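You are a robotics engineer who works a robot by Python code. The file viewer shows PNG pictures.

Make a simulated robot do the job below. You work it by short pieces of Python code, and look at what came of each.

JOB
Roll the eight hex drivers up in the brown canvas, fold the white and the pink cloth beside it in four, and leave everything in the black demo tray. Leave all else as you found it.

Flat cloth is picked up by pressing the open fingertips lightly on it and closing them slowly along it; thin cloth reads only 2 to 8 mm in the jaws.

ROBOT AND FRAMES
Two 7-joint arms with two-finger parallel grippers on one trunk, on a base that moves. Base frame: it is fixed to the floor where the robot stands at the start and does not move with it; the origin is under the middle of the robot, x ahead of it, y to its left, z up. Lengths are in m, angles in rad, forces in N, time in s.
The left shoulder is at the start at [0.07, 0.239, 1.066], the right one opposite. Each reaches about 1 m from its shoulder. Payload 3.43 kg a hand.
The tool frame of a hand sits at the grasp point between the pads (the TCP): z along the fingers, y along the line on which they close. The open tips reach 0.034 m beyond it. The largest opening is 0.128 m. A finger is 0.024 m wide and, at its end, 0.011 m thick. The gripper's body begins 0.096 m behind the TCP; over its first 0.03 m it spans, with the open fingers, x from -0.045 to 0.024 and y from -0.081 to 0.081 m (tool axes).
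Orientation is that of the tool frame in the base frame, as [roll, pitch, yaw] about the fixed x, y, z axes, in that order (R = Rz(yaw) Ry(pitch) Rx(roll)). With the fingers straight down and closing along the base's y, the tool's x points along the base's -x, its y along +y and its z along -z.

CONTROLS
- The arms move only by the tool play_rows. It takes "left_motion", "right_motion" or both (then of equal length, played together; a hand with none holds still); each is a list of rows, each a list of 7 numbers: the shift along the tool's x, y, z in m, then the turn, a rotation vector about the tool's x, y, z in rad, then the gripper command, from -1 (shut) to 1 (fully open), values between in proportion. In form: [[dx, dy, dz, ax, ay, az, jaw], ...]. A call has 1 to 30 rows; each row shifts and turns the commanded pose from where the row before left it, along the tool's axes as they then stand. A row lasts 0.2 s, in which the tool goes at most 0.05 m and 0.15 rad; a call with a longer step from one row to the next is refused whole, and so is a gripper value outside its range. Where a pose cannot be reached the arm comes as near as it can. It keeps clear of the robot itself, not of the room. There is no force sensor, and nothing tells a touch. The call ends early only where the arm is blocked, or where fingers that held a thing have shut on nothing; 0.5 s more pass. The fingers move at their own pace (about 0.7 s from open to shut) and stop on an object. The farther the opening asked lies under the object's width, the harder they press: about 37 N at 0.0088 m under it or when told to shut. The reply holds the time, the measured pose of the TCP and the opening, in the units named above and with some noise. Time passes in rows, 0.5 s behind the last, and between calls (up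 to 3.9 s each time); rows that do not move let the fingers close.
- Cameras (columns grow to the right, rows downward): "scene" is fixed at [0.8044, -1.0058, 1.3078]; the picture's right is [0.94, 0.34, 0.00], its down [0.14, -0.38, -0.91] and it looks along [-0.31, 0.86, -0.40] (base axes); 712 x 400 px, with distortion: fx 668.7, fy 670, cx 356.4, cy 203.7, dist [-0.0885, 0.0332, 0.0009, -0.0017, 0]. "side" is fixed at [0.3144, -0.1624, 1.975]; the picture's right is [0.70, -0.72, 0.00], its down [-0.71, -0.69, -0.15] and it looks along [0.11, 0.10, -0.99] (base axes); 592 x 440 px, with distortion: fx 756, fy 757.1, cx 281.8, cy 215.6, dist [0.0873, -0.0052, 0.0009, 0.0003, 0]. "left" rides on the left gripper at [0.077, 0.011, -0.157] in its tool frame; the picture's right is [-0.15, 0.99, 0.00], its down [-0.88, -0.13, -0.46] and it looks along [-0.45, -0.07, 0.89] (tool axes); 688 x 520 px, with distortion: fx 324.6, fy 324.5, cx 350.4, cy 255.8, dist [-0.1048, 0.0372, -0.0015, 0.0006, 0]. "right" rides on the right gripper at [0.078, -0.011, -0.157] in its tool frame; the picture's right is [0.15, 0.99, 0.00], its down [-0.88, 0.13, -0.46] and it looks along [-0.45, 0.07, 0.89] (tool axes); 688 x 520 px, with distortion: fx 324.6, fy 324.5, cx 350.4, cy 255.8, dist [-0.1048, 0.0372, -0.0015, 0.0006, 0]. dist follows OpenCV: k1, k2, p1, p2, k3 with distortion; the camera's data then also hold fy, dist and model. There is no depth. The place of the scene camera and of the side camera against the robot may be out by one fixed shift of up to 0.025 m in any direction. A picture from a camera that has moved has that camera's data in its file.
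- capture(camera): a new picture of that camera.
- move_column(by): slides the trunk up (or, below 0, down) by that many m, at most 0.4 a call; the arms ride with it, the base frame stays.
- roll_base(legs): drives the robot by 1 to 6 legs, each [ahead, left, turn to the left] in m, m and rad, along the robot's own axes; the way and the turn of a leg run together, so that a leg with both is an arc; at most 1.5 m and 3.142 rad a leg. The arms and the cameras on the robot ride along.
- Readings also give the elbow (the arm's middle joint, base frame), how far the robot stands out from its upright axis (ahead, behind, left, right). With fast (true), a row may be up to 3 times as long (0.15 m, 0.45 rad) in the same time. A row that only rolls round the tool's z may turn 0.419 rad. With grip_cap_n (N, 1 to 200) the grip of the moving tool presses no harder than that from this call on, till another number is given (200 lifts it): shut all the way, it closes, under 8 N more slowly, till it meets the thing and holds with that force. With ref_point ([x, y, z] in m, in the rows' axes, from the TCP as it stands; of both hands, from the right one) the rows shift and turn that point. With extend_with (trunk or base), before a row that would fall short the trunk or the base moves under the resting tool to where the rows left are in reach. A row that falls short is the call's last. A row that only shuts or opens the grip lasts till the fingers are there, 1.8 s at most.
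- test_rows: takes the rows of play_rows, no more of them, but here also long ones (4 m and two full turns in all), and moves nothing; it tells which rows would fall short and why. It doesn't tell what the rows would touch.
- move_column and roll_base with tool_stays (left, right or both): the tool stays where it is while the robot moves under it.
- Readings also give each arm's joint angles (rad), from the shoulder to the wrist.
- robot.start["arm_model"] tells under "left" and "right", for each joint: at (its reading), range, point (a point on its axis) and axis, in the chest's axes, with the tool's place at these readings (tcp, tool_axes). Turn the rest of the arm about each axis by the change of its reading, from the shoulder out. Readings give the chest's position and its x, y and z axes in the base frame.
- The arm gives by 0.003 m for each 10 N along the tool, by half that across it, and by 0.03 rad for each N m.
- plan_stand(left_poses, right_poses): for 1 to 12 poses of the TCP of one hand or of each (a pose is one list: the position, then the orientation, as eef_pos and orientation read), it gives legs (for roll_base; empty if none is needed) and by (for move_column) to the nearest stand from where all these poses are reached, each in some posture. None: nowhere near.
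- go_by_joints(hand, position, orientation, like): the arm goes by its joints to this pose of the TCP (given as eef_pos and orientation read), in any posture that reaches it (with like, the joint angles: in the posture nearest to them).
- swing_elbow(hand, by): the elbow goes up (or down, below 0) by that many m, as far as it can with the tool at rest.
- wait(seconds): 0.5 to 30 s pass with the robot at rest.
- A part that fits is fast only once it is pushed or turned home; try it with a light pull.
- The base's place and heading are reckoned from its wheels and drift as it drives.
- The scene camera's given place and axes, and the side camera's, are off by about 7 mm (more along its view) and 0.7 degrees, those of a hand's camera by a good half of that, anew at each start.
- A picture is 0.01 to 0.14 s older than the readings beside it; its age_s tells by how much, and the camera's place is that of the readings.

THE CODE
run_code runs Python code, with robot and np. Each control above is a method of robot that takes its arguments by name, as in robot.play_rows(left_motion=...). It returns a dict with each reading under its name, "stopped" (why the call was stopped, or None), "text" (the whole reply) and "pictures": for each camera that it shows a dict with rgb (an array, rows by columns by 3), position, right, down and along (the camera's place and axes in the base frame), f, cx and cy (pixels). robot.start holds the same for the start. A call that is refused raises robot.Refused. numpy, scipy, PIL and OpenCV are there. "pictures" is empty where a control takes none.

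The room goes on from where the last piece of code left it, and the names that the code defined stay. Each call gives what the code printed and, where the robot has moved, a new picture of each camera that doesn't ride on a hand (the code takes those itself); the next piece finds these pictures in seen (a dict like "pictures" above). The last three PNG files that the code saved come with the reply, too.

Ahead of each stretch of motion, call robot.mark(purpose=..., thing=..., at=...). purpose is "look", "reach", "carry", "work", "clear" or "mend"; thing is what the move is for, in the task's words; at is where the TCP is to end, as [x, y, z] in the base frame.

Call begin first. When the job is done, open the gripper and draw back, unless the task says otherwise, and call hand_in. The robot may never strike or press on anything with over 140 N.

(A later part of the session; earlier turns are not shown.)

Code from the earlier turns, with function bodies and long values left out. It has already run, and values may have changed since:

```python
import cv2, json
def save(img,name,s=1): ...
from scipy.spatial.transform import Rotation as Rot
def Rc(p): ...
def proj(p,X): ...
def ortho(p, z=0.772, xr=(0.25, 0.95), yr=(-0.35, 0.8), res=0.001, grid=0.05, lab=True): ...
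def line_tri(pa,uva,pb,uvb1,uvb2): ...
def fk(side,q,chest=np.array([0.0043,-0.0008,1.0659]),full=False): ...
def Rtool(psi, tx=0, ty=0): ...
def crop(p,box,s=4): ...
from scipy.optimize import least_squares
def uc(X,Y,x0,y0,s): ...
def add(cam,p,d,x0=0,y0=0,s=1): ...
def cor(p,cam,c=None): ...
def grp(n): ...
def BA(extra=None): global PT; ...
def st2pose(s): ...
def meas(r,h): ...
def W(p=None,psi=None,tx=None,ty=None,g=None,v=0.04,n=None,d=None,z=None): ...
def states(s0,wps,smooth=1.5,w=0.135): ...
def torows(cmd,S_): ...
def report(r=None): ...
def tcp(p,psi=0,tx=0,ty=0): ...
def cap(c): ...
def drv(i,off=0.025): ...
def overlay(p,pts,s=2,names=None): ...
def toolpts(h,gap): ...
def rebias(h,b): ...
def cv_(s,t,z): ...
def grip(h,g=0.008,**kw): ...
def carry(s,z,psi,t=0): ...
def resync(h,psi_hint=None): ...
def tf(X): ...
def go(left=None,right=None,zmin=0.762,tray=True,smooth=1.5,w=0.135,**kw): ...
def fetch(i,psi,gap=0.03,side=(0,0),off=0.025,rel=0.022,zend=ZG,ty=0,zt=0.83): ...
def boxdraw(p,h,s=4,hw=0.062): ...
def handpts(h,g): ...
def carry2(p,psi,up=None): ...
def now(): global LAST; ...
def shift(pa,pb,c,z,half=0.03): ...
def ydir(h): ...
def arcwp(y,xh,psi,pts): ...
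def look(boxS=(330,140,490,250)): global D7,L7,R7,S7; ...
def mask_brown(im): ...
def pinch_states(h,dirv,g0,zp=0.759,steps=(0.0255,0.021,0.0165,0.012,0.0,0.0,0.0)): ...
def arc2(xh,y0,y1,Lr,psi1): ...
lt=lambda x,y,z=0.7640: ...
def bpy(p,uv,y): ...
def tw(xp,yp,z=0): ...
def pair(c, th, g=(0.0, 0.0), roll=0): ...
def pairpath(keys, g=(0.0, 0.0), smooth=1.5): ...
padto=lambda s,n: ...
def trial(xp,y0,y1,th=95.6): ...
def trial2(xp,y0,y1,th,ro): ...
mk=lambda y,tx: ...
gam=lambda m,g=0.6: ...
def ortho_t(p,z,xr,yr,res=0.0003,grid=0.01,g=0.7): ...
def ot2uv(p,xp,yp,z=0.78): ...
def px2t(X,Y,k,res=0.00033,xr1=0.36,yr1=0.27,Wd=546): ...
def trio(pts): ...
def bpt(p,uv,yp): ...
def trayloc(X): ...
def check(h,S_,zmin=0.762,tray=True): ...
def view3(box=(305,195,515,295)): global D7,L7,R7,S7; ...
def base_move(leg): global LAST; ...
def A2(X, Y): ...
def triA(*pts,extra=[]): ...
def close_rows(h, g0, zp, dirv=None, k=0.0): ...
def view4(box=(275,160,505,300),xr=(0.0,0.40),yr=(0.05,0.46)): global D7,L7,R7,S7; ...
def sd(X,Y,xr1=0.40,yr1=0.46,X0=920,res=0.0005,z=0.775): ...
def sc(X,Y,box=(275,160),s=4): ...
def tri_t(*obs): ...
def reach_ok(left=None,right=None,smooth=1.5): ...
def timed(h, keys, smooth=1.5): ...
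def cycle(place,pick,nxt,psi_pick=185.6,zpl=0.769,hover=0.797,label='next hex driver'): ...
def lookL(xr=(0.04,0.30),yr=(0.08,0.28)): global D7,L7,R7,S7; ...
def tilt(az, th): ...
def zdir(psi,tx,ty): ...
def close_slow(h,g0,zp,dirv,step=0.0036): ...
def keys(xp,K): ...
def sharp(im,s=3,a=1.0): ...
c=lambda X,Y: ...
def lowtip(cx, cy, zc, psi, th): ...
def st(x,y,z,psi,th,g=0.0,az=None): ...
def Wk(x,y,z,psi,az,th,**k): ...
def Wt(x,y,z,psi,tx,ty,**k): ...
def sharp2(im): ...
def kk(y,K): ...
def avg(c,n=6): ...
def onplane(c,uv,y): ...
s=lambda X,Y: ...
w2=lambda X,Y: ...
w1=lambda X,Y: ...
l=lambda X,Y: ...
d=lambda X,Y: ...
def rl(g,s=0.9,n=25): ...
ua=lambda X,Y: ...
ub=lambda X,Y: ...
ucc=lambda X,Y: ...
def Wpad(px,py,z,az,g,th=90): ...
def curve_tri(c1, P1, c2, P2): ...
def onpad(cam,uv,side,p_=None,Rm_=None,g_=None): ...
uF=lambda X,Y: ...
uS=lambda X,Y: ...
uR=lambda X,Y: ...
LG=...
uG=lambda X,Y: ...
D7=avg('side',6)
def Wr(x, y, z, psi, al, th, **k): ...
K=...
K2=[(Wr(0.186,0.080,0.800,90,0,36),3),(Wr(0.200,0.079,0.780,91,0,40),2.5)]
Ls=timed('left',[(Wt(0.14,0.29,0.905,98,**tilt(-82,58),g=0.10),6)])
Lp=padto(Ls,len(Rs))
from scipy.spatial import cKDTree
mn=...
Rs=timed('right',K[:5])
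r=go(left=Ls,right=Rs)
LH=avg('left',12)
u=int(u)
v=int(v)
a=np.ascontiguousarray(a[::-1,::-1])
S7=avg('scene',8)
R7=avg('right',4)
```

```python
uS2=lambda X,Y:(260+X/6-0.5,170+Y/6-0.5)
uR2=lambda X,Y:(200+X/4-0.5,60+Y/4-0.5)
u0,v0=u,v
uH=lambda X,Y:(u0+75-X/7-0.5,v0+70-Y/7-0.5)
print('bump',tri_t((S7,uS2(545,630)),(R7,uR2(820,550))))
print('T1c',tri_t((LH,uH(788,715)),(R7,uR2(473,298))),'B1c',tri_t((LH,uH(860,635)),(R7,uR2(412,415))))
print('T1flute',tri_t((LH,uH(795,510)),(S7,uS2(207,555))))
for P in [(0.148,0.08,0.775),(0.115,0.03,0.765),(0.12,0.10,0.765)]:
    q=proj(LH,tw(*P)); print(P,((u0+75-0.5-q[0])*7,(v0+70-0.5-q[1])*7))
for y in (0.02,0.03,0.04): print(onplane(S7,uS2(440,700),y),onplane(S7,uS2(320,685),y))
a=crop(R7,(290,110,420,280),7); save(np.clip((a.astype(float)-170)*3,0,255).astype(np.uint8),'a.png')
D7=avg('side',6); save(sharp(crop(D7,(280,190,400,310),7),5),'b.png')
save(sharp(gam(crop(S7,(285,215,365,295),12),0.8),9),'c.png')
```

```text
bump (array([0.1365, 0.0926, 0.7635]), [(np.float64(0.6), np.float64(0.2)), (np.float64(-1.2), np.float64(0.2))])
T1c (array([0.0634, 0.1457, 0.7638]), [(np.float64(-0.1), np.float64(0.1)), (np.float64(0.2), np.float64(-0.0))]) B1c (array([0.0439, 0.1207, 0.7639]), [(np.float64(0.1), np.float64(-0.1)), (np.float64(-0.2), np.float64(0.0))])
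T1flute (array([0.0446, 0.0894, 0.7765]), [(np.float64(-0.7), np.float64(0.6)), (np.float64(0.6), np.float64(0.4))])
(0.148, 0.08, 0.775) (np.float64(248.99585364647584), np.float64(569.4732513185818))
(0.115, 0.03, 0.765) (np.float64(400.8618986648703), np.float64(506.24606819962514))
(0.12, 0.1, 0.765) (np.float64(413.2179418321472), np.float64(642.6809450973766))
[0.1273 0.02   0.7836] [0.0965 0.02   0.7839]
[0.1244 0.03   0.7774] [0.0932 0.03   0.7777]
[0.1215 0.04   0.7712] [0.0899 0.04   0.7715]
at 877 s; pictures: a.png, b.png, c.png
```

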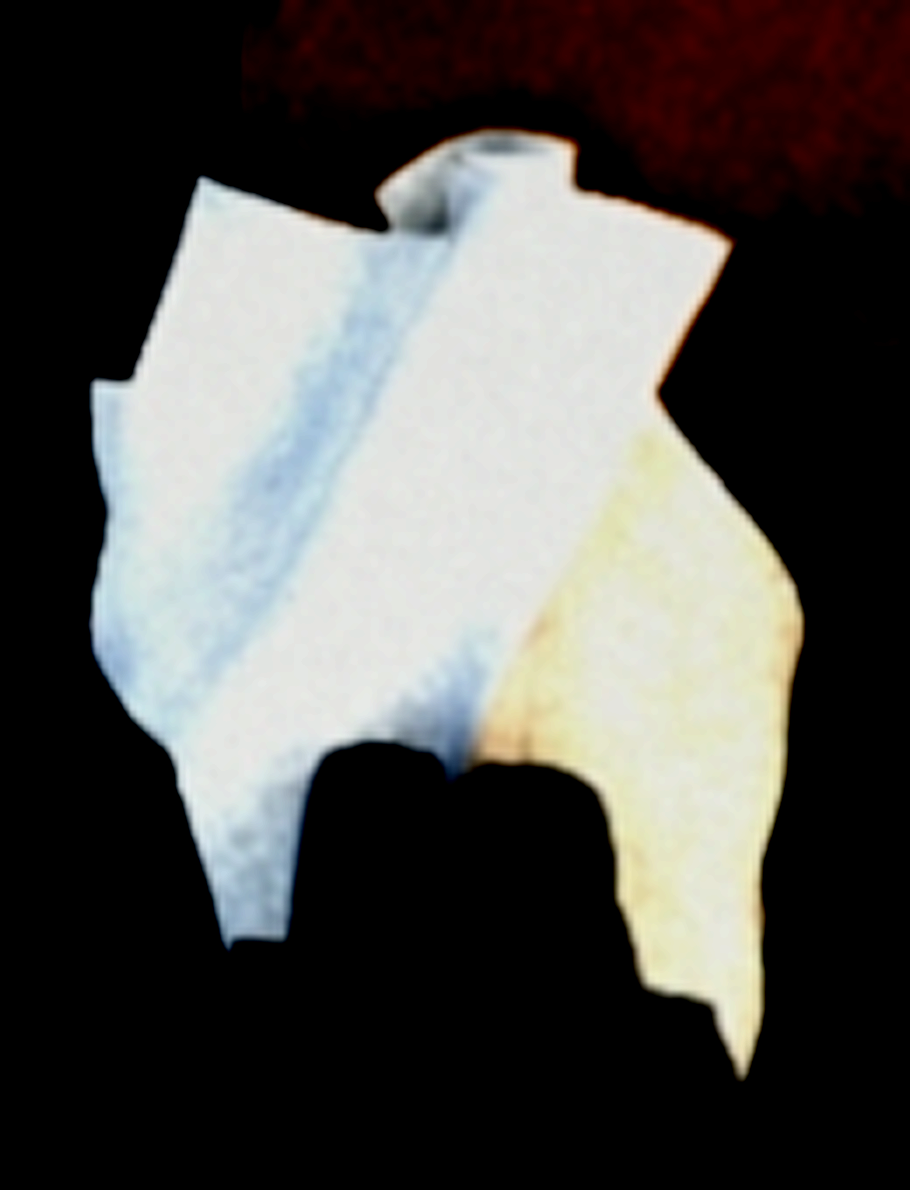

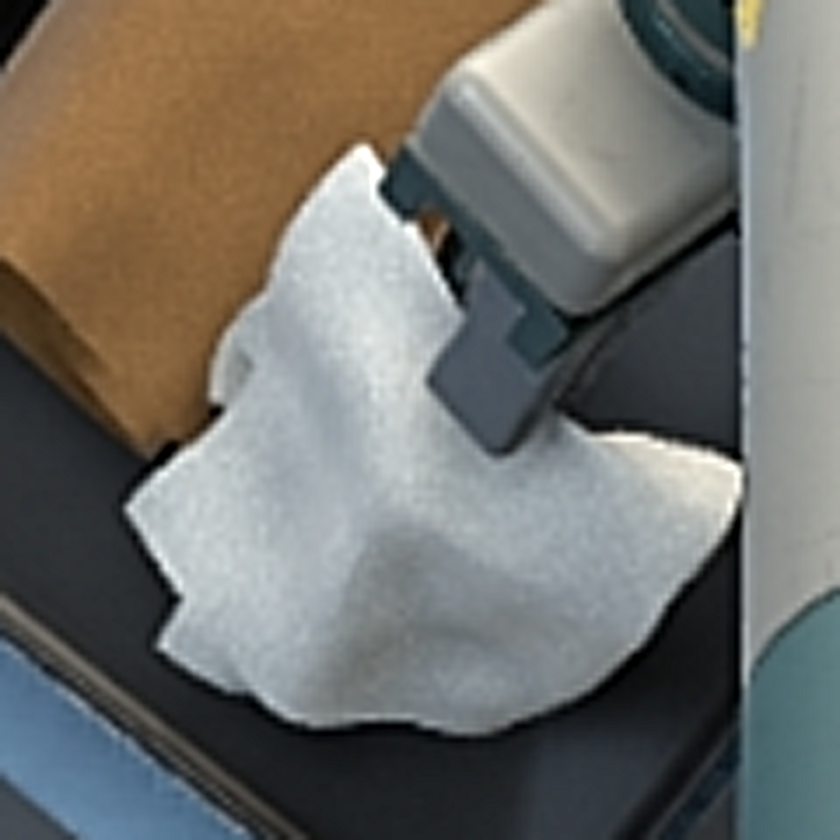

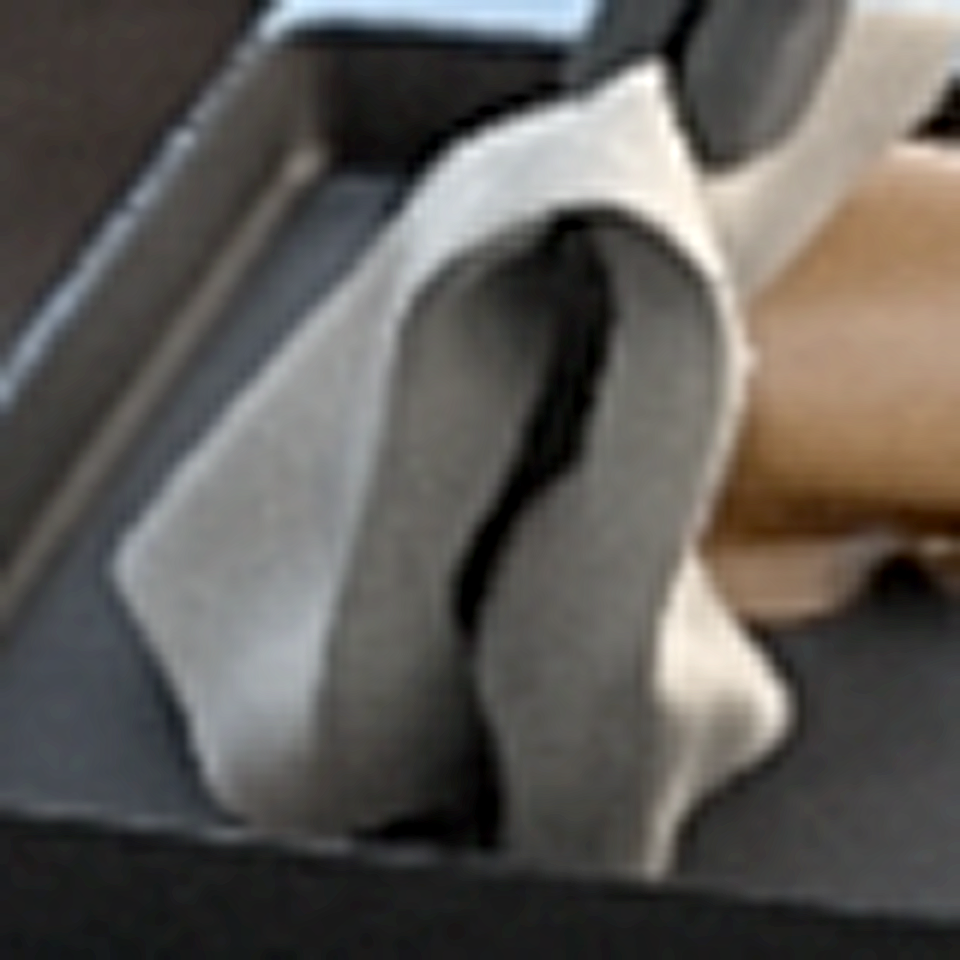

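```python
Rs=timed('right',[(Wr(0.168,0.087,0.838,89,2,30),3.5),(Wr(0.199,0.083,0.810,94,0,37),3.5),(Wr(0.215,0.081,0.781,96,0,41),3)])
if reach_ok(None,Rs):
    robot.mark(purpose='carry',thing='white cloth',at=list(map(float,st2pose(Rs[-1])[0])))
    r=go(right=Rs); print(r['right_elbow'])
    LH=avg('left',12)
    u,v=proj(LH,tw(0.15,0.12,0.78)); u0=u=int(u);v0=v=int(v)
    a=crop(LH,(u-90,v-50,u+90,v+60),7); a=np.ascontiguousarray(a[::-1,::-1]); save(sharp(gam(a,0.8),7,1.0),'b.png')
    S7=avg('scene',8); R7=avg('right',4); D7=avg('side',4)
    save(sharp(crop(S7,(270,200,450,320),6),5),'c.png')
    save(sharp(crop(D7,(270,160,450,340),6),5),'a.png')
```

```text
12 rows
left tip [0.4781 0.0462 0.9052] err mm [-0.8  1.2  0.2] rot mrad [-2. -0.  2.] gap 0.1003 q [2.007, 0.368, -2.187, 1.998, 0.328, -0.002, 1.468]
right tip [ 0.5755 -0.1556  0.7812] err mm [ 1.7 -0.2  0.1] rot mrad [ 3.  2. -7.] gap 0.002 q [1.614, 0.241, -2.449, 0.424, -0.77, 2.004, -1.623]
t 880.1 chest [-0.0728, 0.1833, 1.0655] stopped None
[0.417, -0.133, 1.059]
at 880 s; pictures: scene, side, b.png, c.png, a.png
```

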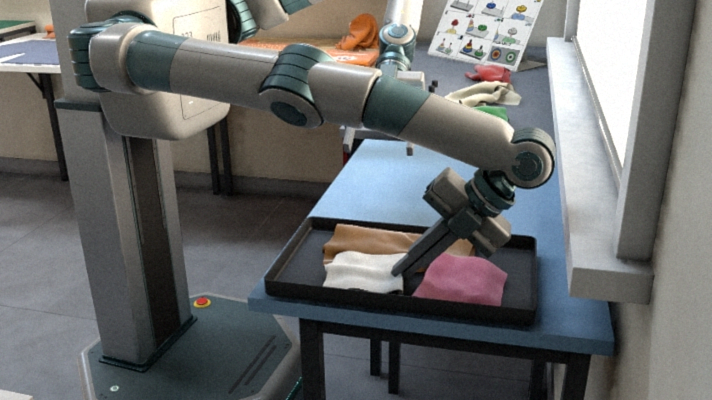

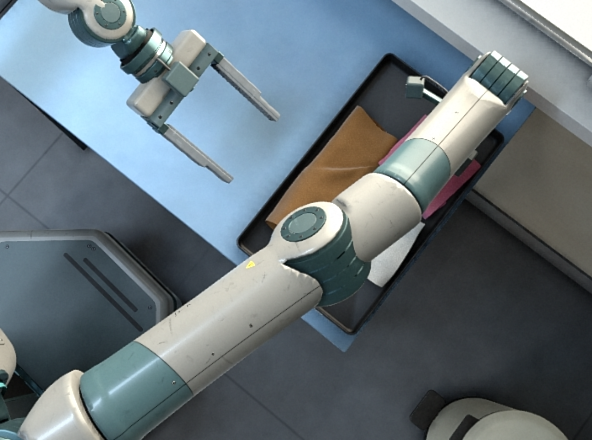

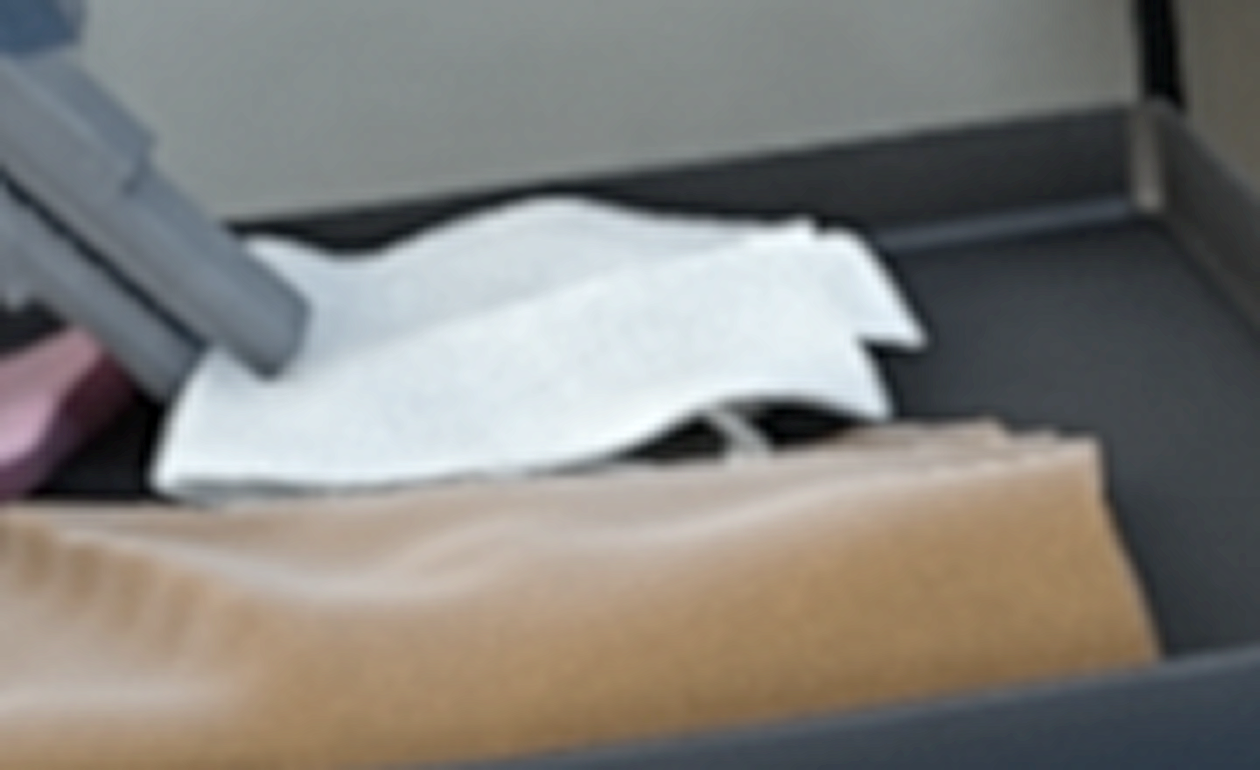

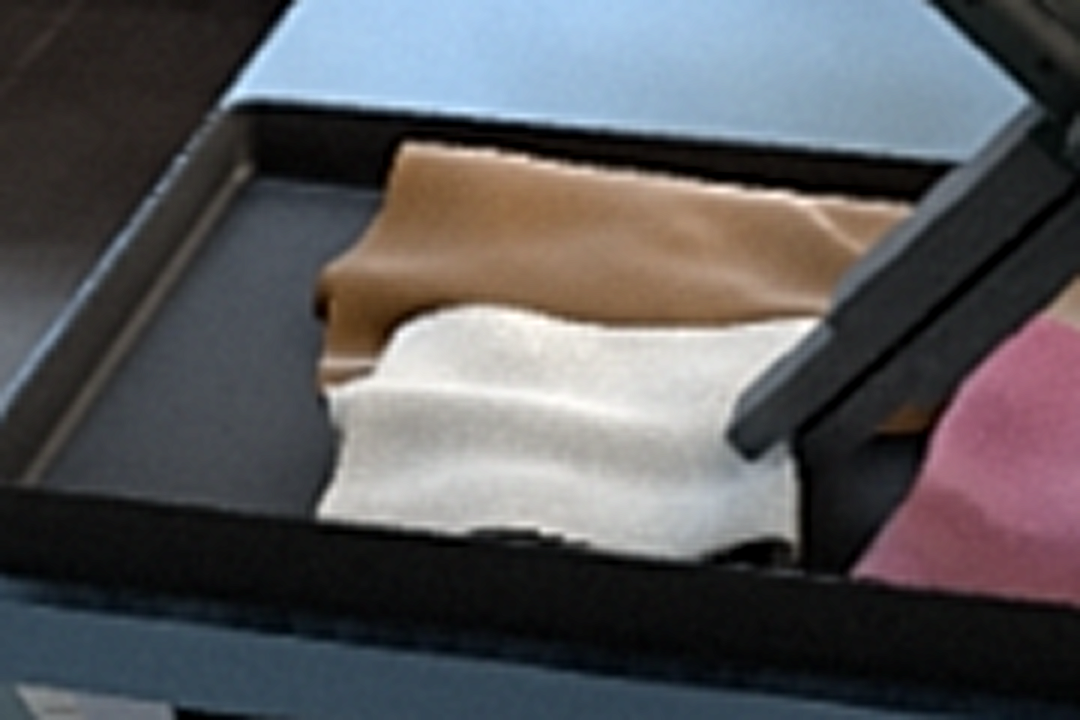

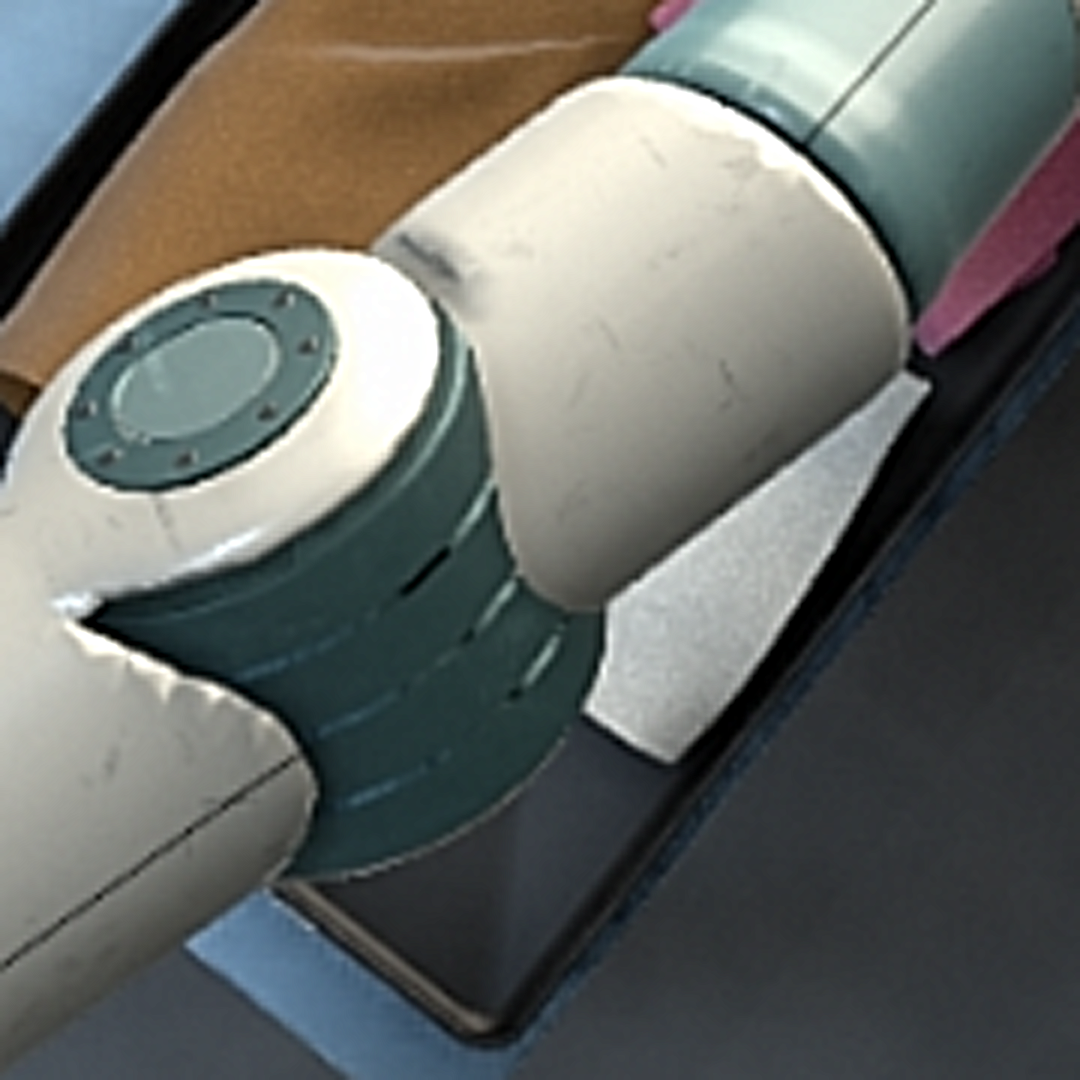

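```python
save(ortho_t(R7,0.775,(0.04,0.26),(-0.01,0.18),0.00022,g=1.6),'a.png')
LH=avg('left',20)
a=crop(LH,(u0-50,v0-30,u0+70,v0+25),10); a=np.ascontiguousarray(a[::-1,::-1]); save(sharp(a,8,1.2),'b.png')
save(sharp(crop(R7,(150,60,480,330),4),4),'c.png')
```

```text
at 880 s; pictures: a.png, b.png, c.png
```

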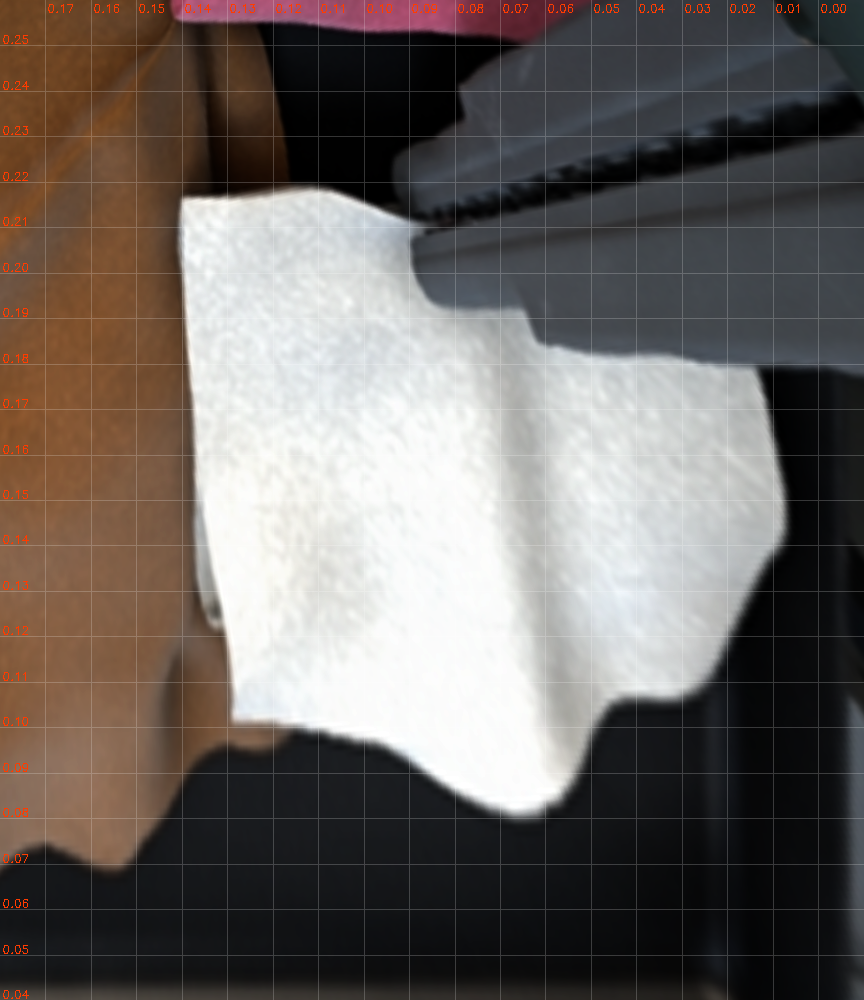

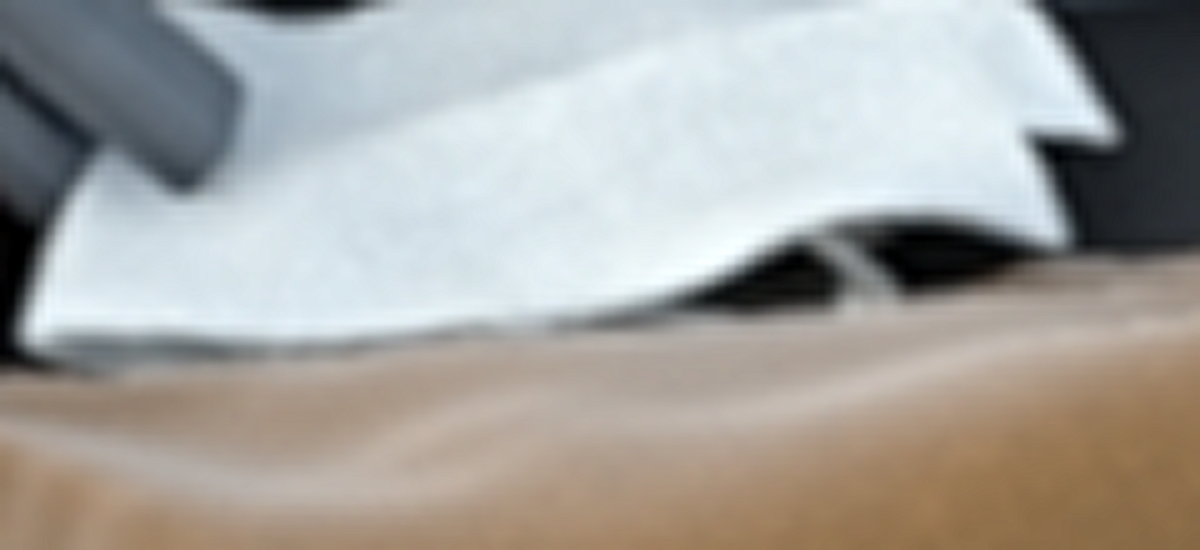

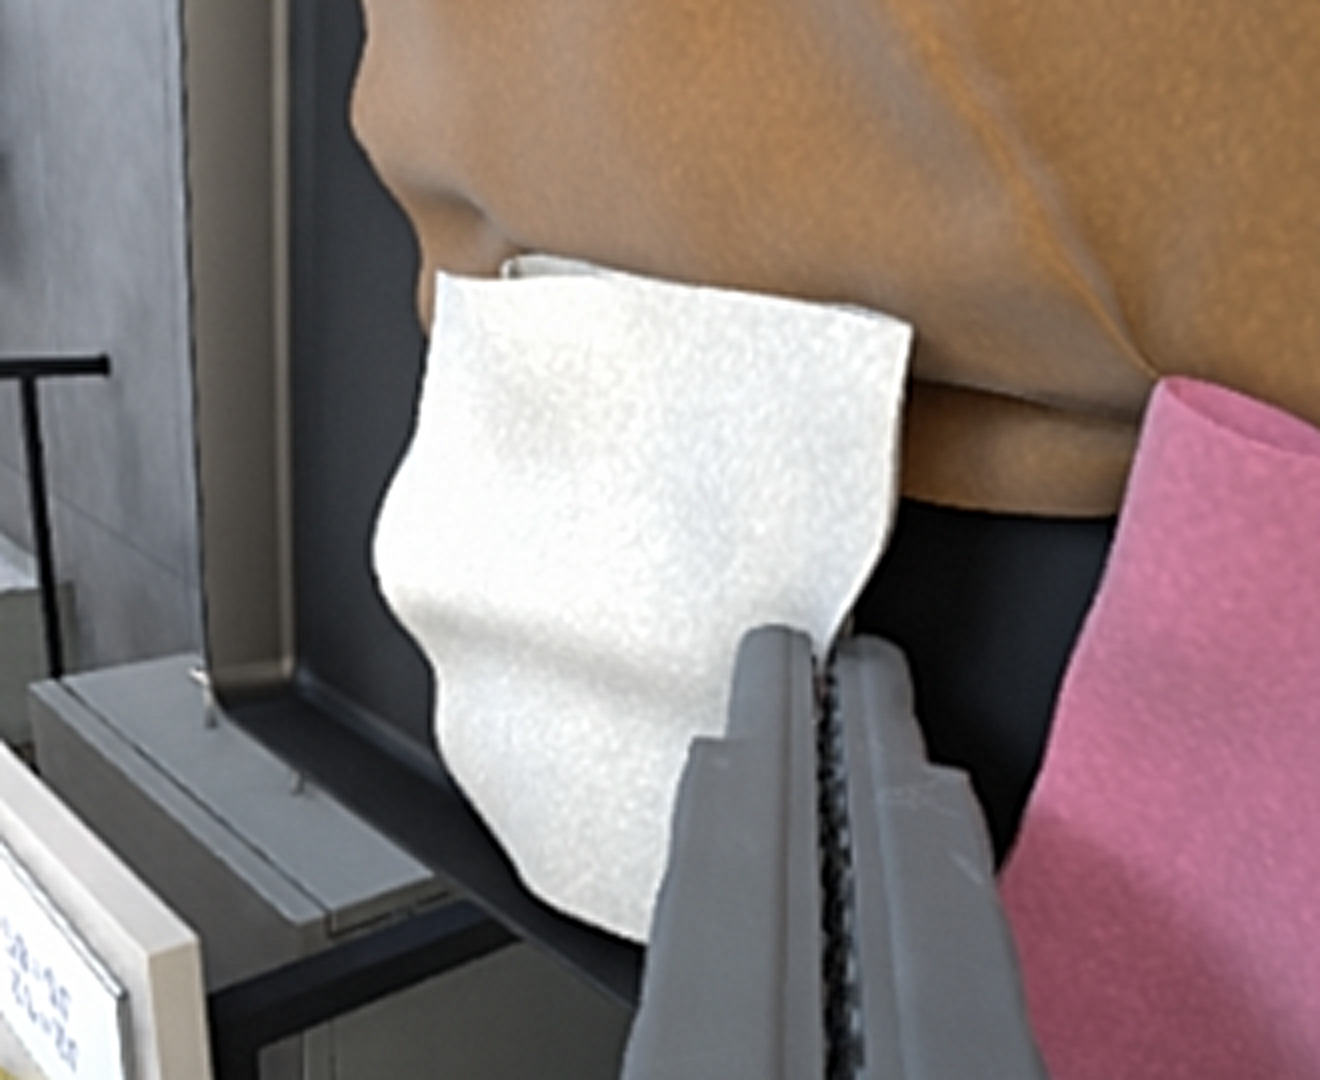

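```python
Rs=timed('right',[(Wr(0.228,0.083,0.783,95,0,36),4)])
if reach_ok(None,Rs):
    robot.mark(purpose='carry',thing='white cloth',at=list(map(float,st2pose(Rs[-1])[0])))
    r=go(right=Rs); print(r['right_elbow'])
    LH=avg('left',12)
    a=crop(LH,(u0-80,v0-50,u0+100,v0+60),7); a=np.ascontiguousarray(a[::-1,::-1]); save(sharp(gam(a,0.8),7,1.0),'b.png')
    S7=avg('scene',8); R7=avg('right',4)
    save(sharp(crop(S7,(270,200,450,320),6),5),'c.png')
    save(sharp(crop(R7,(150,60,480,330),4),4),'a.png')
```

```text
6 rows
left tip [0.4781 0.046  0.9049] err mm [-0.8  1.  -0.1] rot mrad [-2. -0.  2.] gap 0.1003 q [2.004, 0.368, -2.187, 1.997, 0.269, -0.003, 1.524]
right tip [ 0.586  -0.1523  0.7836] err mm [-0.6 -0.2  0.6] rot mrad [ 7.  1. -2.] gap 0.002 q [1.66, 0.314, -2.299, 0.578, -0.876, 1.908, -1.513]
t 882.5 chest [-0.0728, 0.1831, 1.0664] stopped None
[0.4101, -0.161, 1.082]
at 882 s; pictures: scene, side, b.png, c.png, a.png
```

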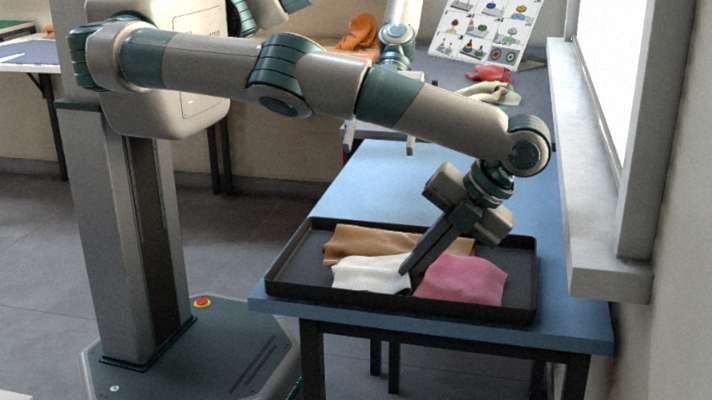

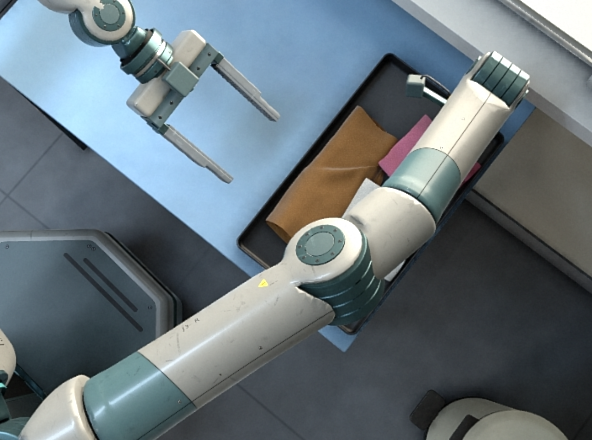

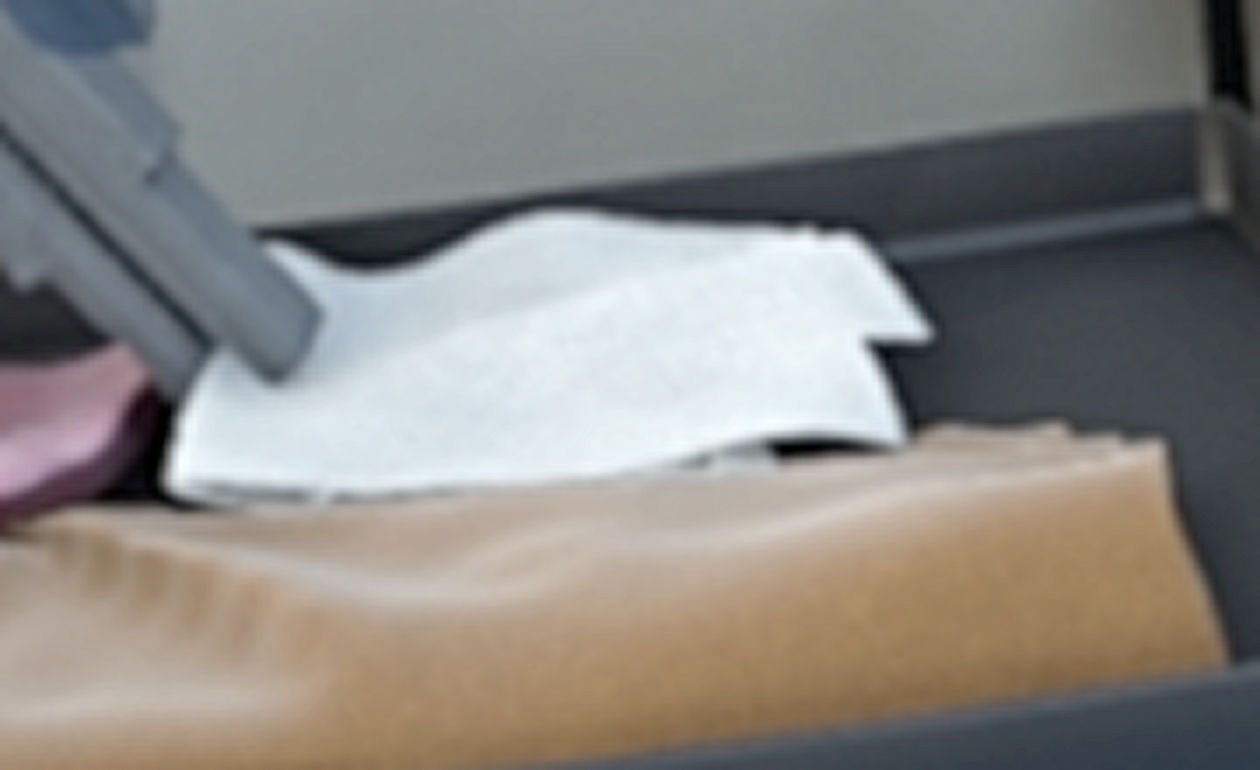

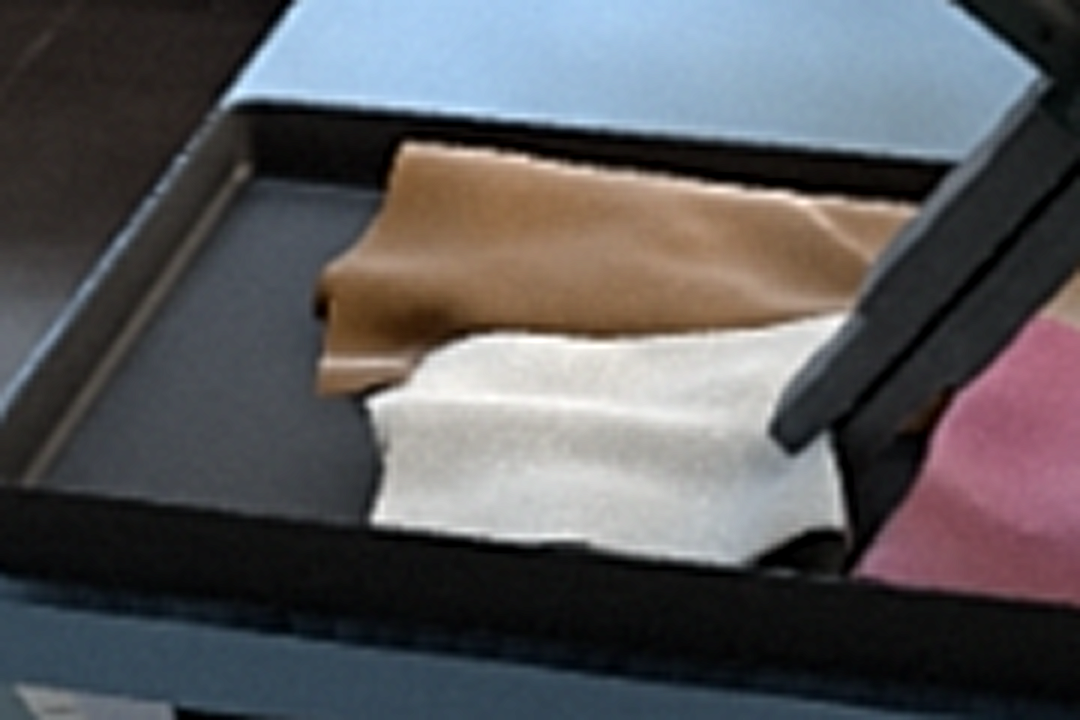

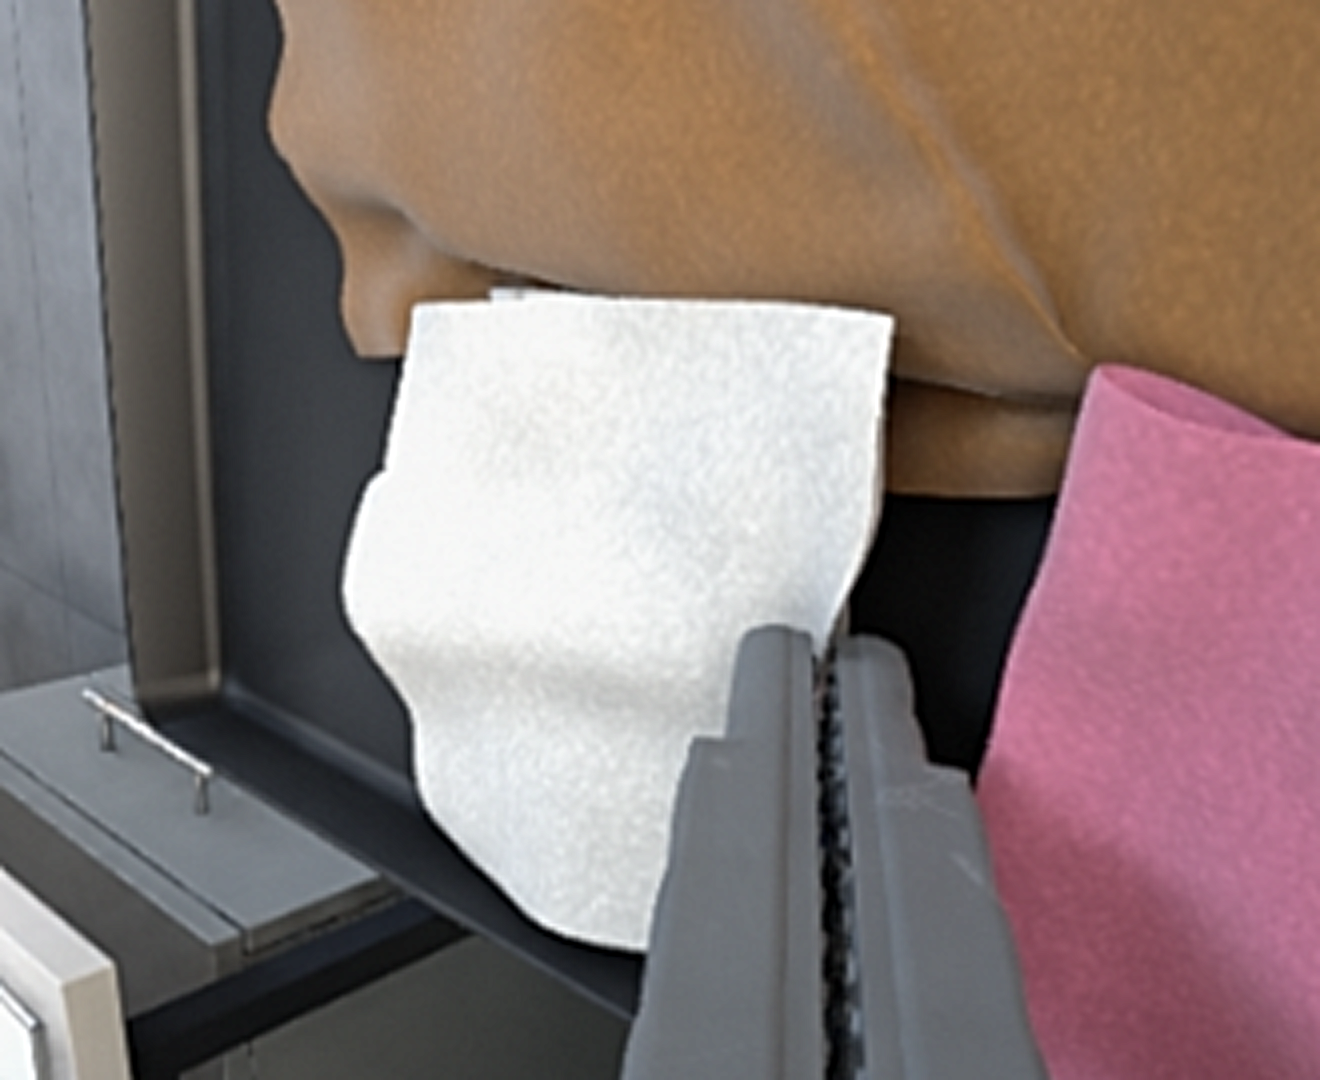

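```python
Rs=timed('right',[(Wr(0.228,0.083,0.785,95,0,35,g=0.016),1),(Wr(0.228,0.083,0.786,95,0,35,g=0.016),3),(Wr(0.241,0.083,0.806,95,0,31,g=0.018),3),(Wr(0.243,0.083,0.845,95,0,22,g=0.02),2.5)])
if reach_ok(None,Rs):
    robot.mark(purpose='clear',thing='white cloth',at=list(map(float,st2pose(Rs[-1])[0])))
    r=go(right=Rs); print(r['right_elbow'])
    LH=avg('left',12)
    a=crop(LH,(u0-80,v0-50,u0+100,v0+60),7); a=np.ascontiguousarray(a[::-1,::-1]); save(sharp(gam(a,0.8),7,1.0),'b.png')
    S7=avg('scene',8); R7=avg('right',4)
    save(sharp(crop(S7,(270,200,550,330),5),5),'c.png')
    save(sharp(crop(R7,(130,60,520,360),3),3),'a.png')
```

```text
11 rows
left tip [0.4782 0.0458 0.9048] err mm [-0.7  0.8 -0.2] rot mrad [-2. -0.  2.] gap 0.1003 q [2.004, 0.368, -2.187, 1.997, 0.269, -0.002, 1.524]
right tip [ 0.6009 -0.1519  0.845 ] err mm [-0.5 -1.3 -0. ] rot mrad [ 9.  4. -3.] gap 0.0201 q [1.861, 0.487, -2.197, 0.96, -0.967, 1.712, -1.319]
t 885.9 chest [-0.0729, 0.183, 1.0663] stopped None
[0.376, -0.229, 1.16]
at 886 s; pictures: scene, side, b.png, c.png, a.png
```

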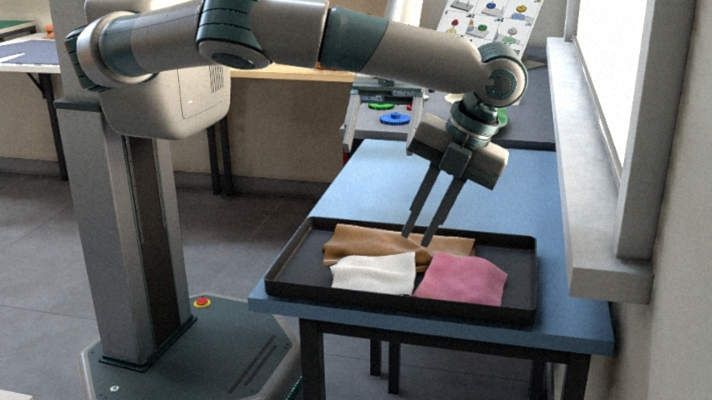

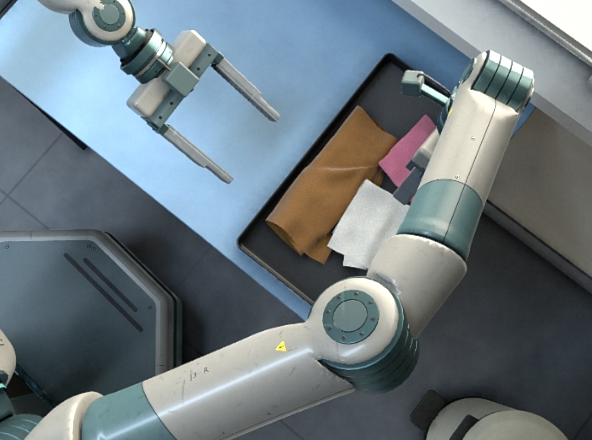

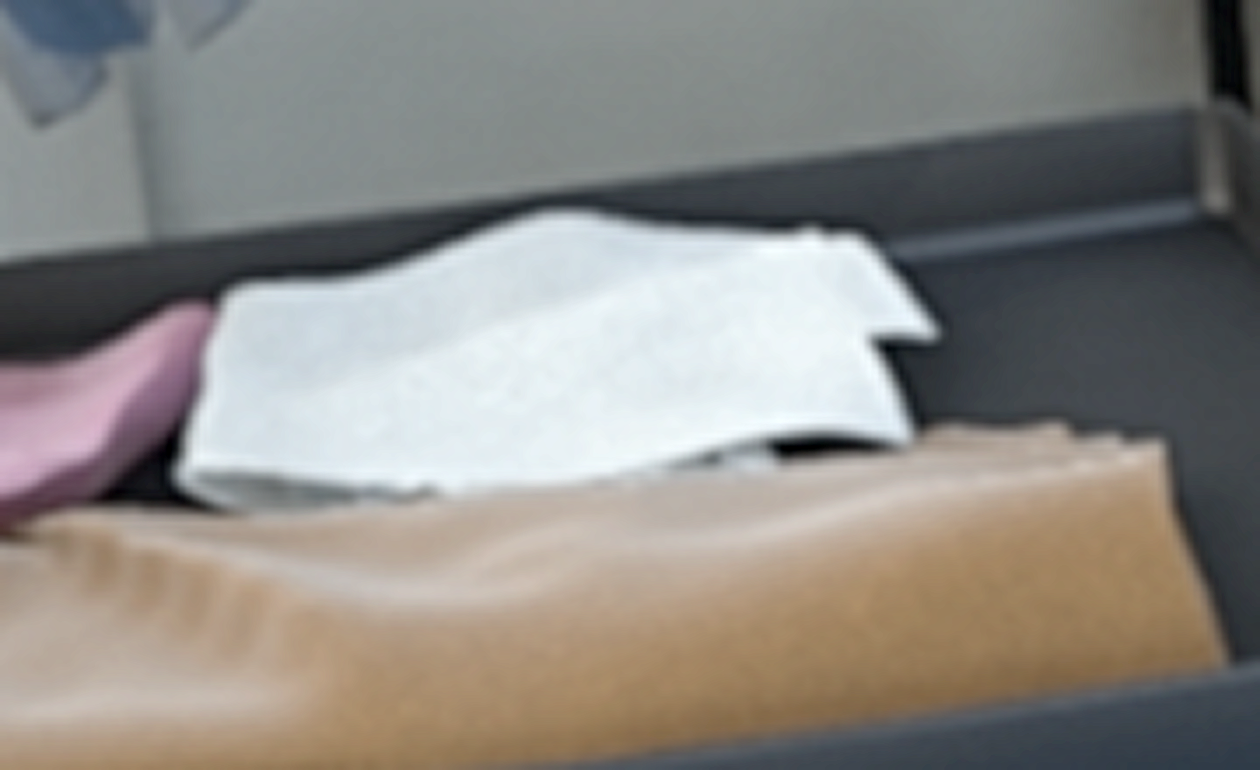

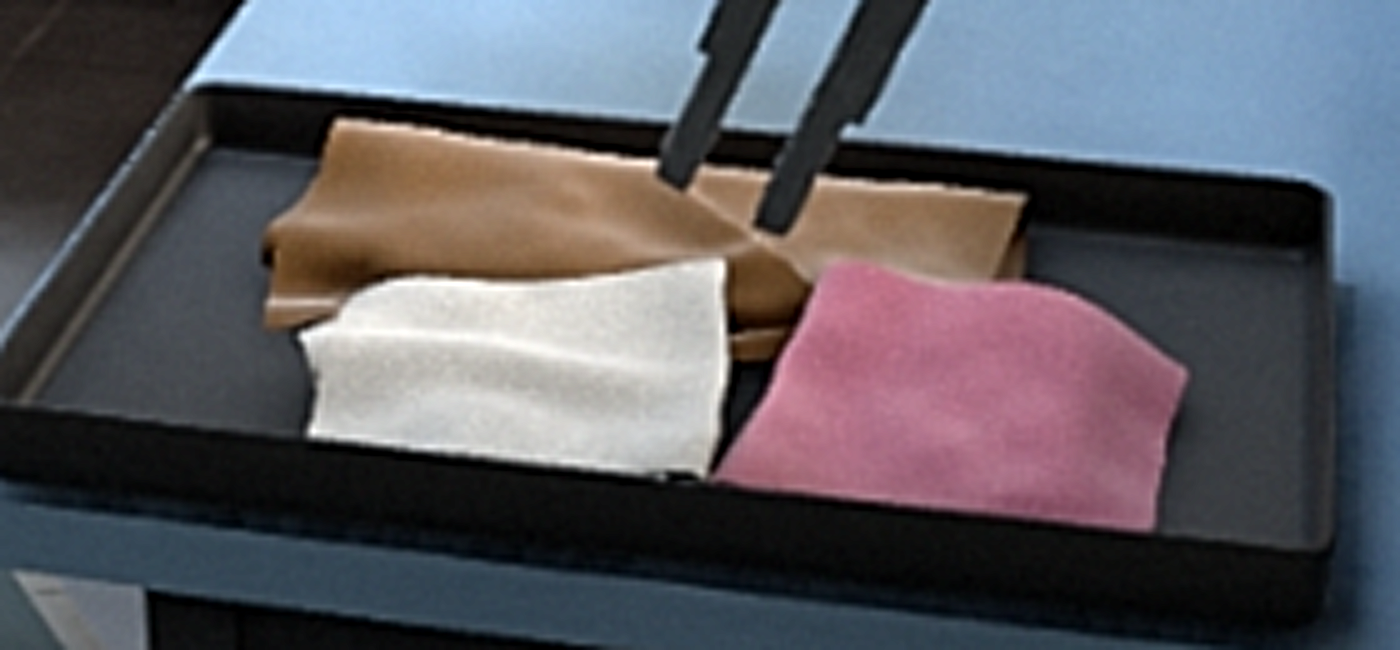

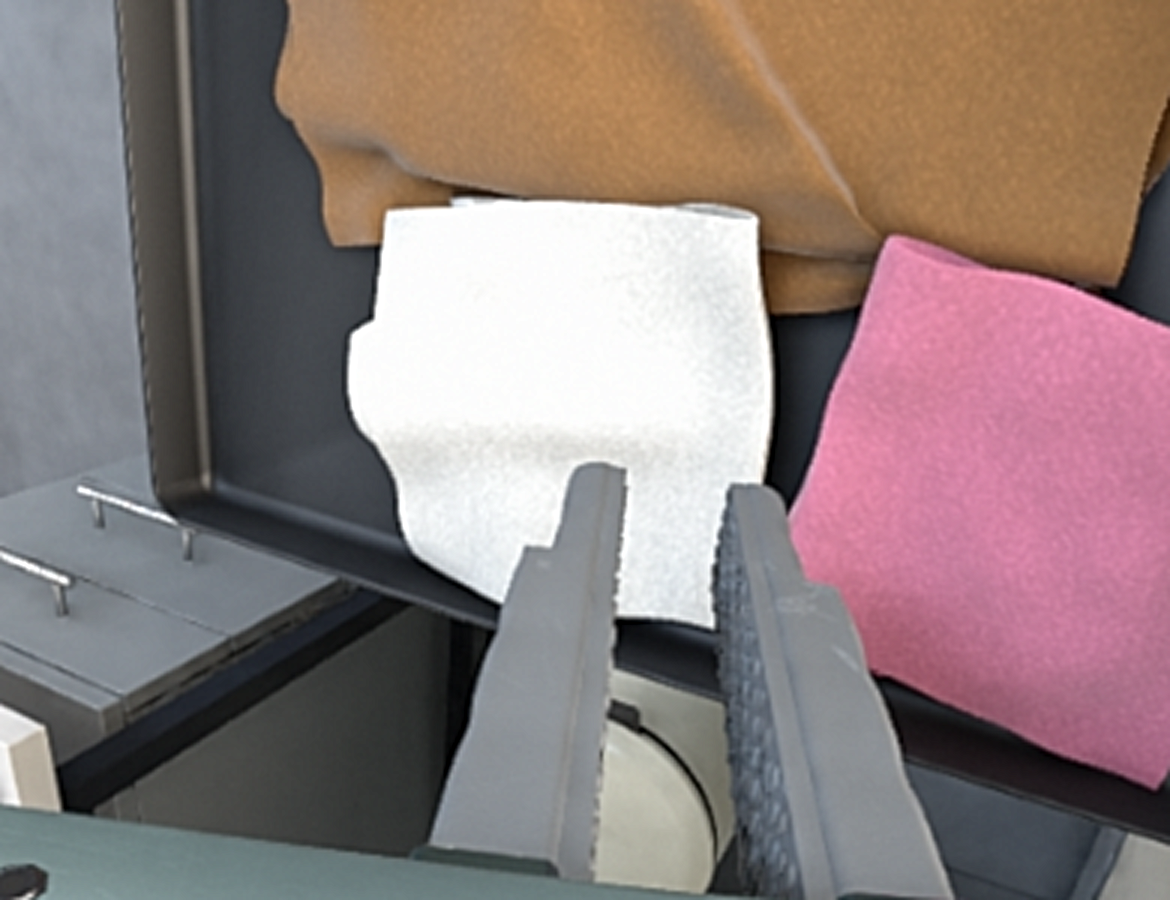

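```python
Rs=timed('right',[(Wt(0.20,0.04,0.92,95,0,10,g=0.06),4),(Wt(0.06,-0.13,0.99,95,0,0,g=0.11),6)])
Ls=timed('left',[(Wt(0.14,0.27,0.905,98,**tilt(-82,58),g=0.10),2),(Wt(0.155,0.065,0.857,99,**tilt(-81,61),g=0.10),8)])
N_=max(len(Ls),len(Rs)); mn=9
for a_,b_ in zip(padto(Ls,N_),padto(Rs,N_)):
    pa,Ra=st2pose(a_); pb,Rb=st2pose(b_)
    mn=min(mn,cKDTree(pa+handpts('left',a_[6])@Ra.T).query(pb+handpts('right',b_[6])@Rb.T)[0].min())
pa,Ra=st2pose(Ls[-1]); print(mn, tf(pa+handpts('left',0.1)@Ra.T).min(0), tf(pa+Ra@np.array([0.077,0.011,-0.157])))
if mn>0.05 and reach_ok(Ls,Rs):
    robot.mark(purpose='look',thing='white cloth, open side',at=list(map(float,pa)))
    r=go(left=Ls,right=Rs); print(r['left_elbow'],r['right_elbow'])
    LI=avg('left',12)
    a=cv2.resize(LI['rgb'],None,fx=2,fy=2,interpolation=cv2.INTER_CUBIC)[::-1,::-1]; save(sharp(np.ascontiguousarray(a)),'a.png')
    u,v=proj(LI,tw(0.165,0.13,0.78)); u=int(u); v=int(v); print(u,v)
    a=crop(LI,(max(u-170,0),max(v-50,0),u+150,v+110),4); a=np.ascontiguousarray(a[::-1,::-1]); save(sharp(a,4,1.2),'b.png')
```

```text
0.16412106485035294 [0.0769 0.0556 0.8465] [0.1539 0.2697 0.8823]
12 rows
left tip [ 0.5149 -0.1773  0.8573] err mm [-1.   0.1  0.3] rot mrad [ 0. -4.  3.] gap 0.1003 q [1.792, -0.108, -2.084, 1.487, 0.347, -0.037, 1.538]
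right tip [ 0.4387 -0.3812  0.9893] err mm [-1.4 -0.6 -0.7] rot mrad [ 3.  2. -2.] gap 0.1102 q [2.433, 1.251, -2.154, 1.611, -1.312, 1.803, -1.333]
t 889.6 chest [-0.074, 0.1808, 1.0661] stopped None
[0.406, 0.353, 1.144] [0.116, -0.452, 1.177]
347 50
at 890 s; pictures: scene, side, a.png, b.png
```

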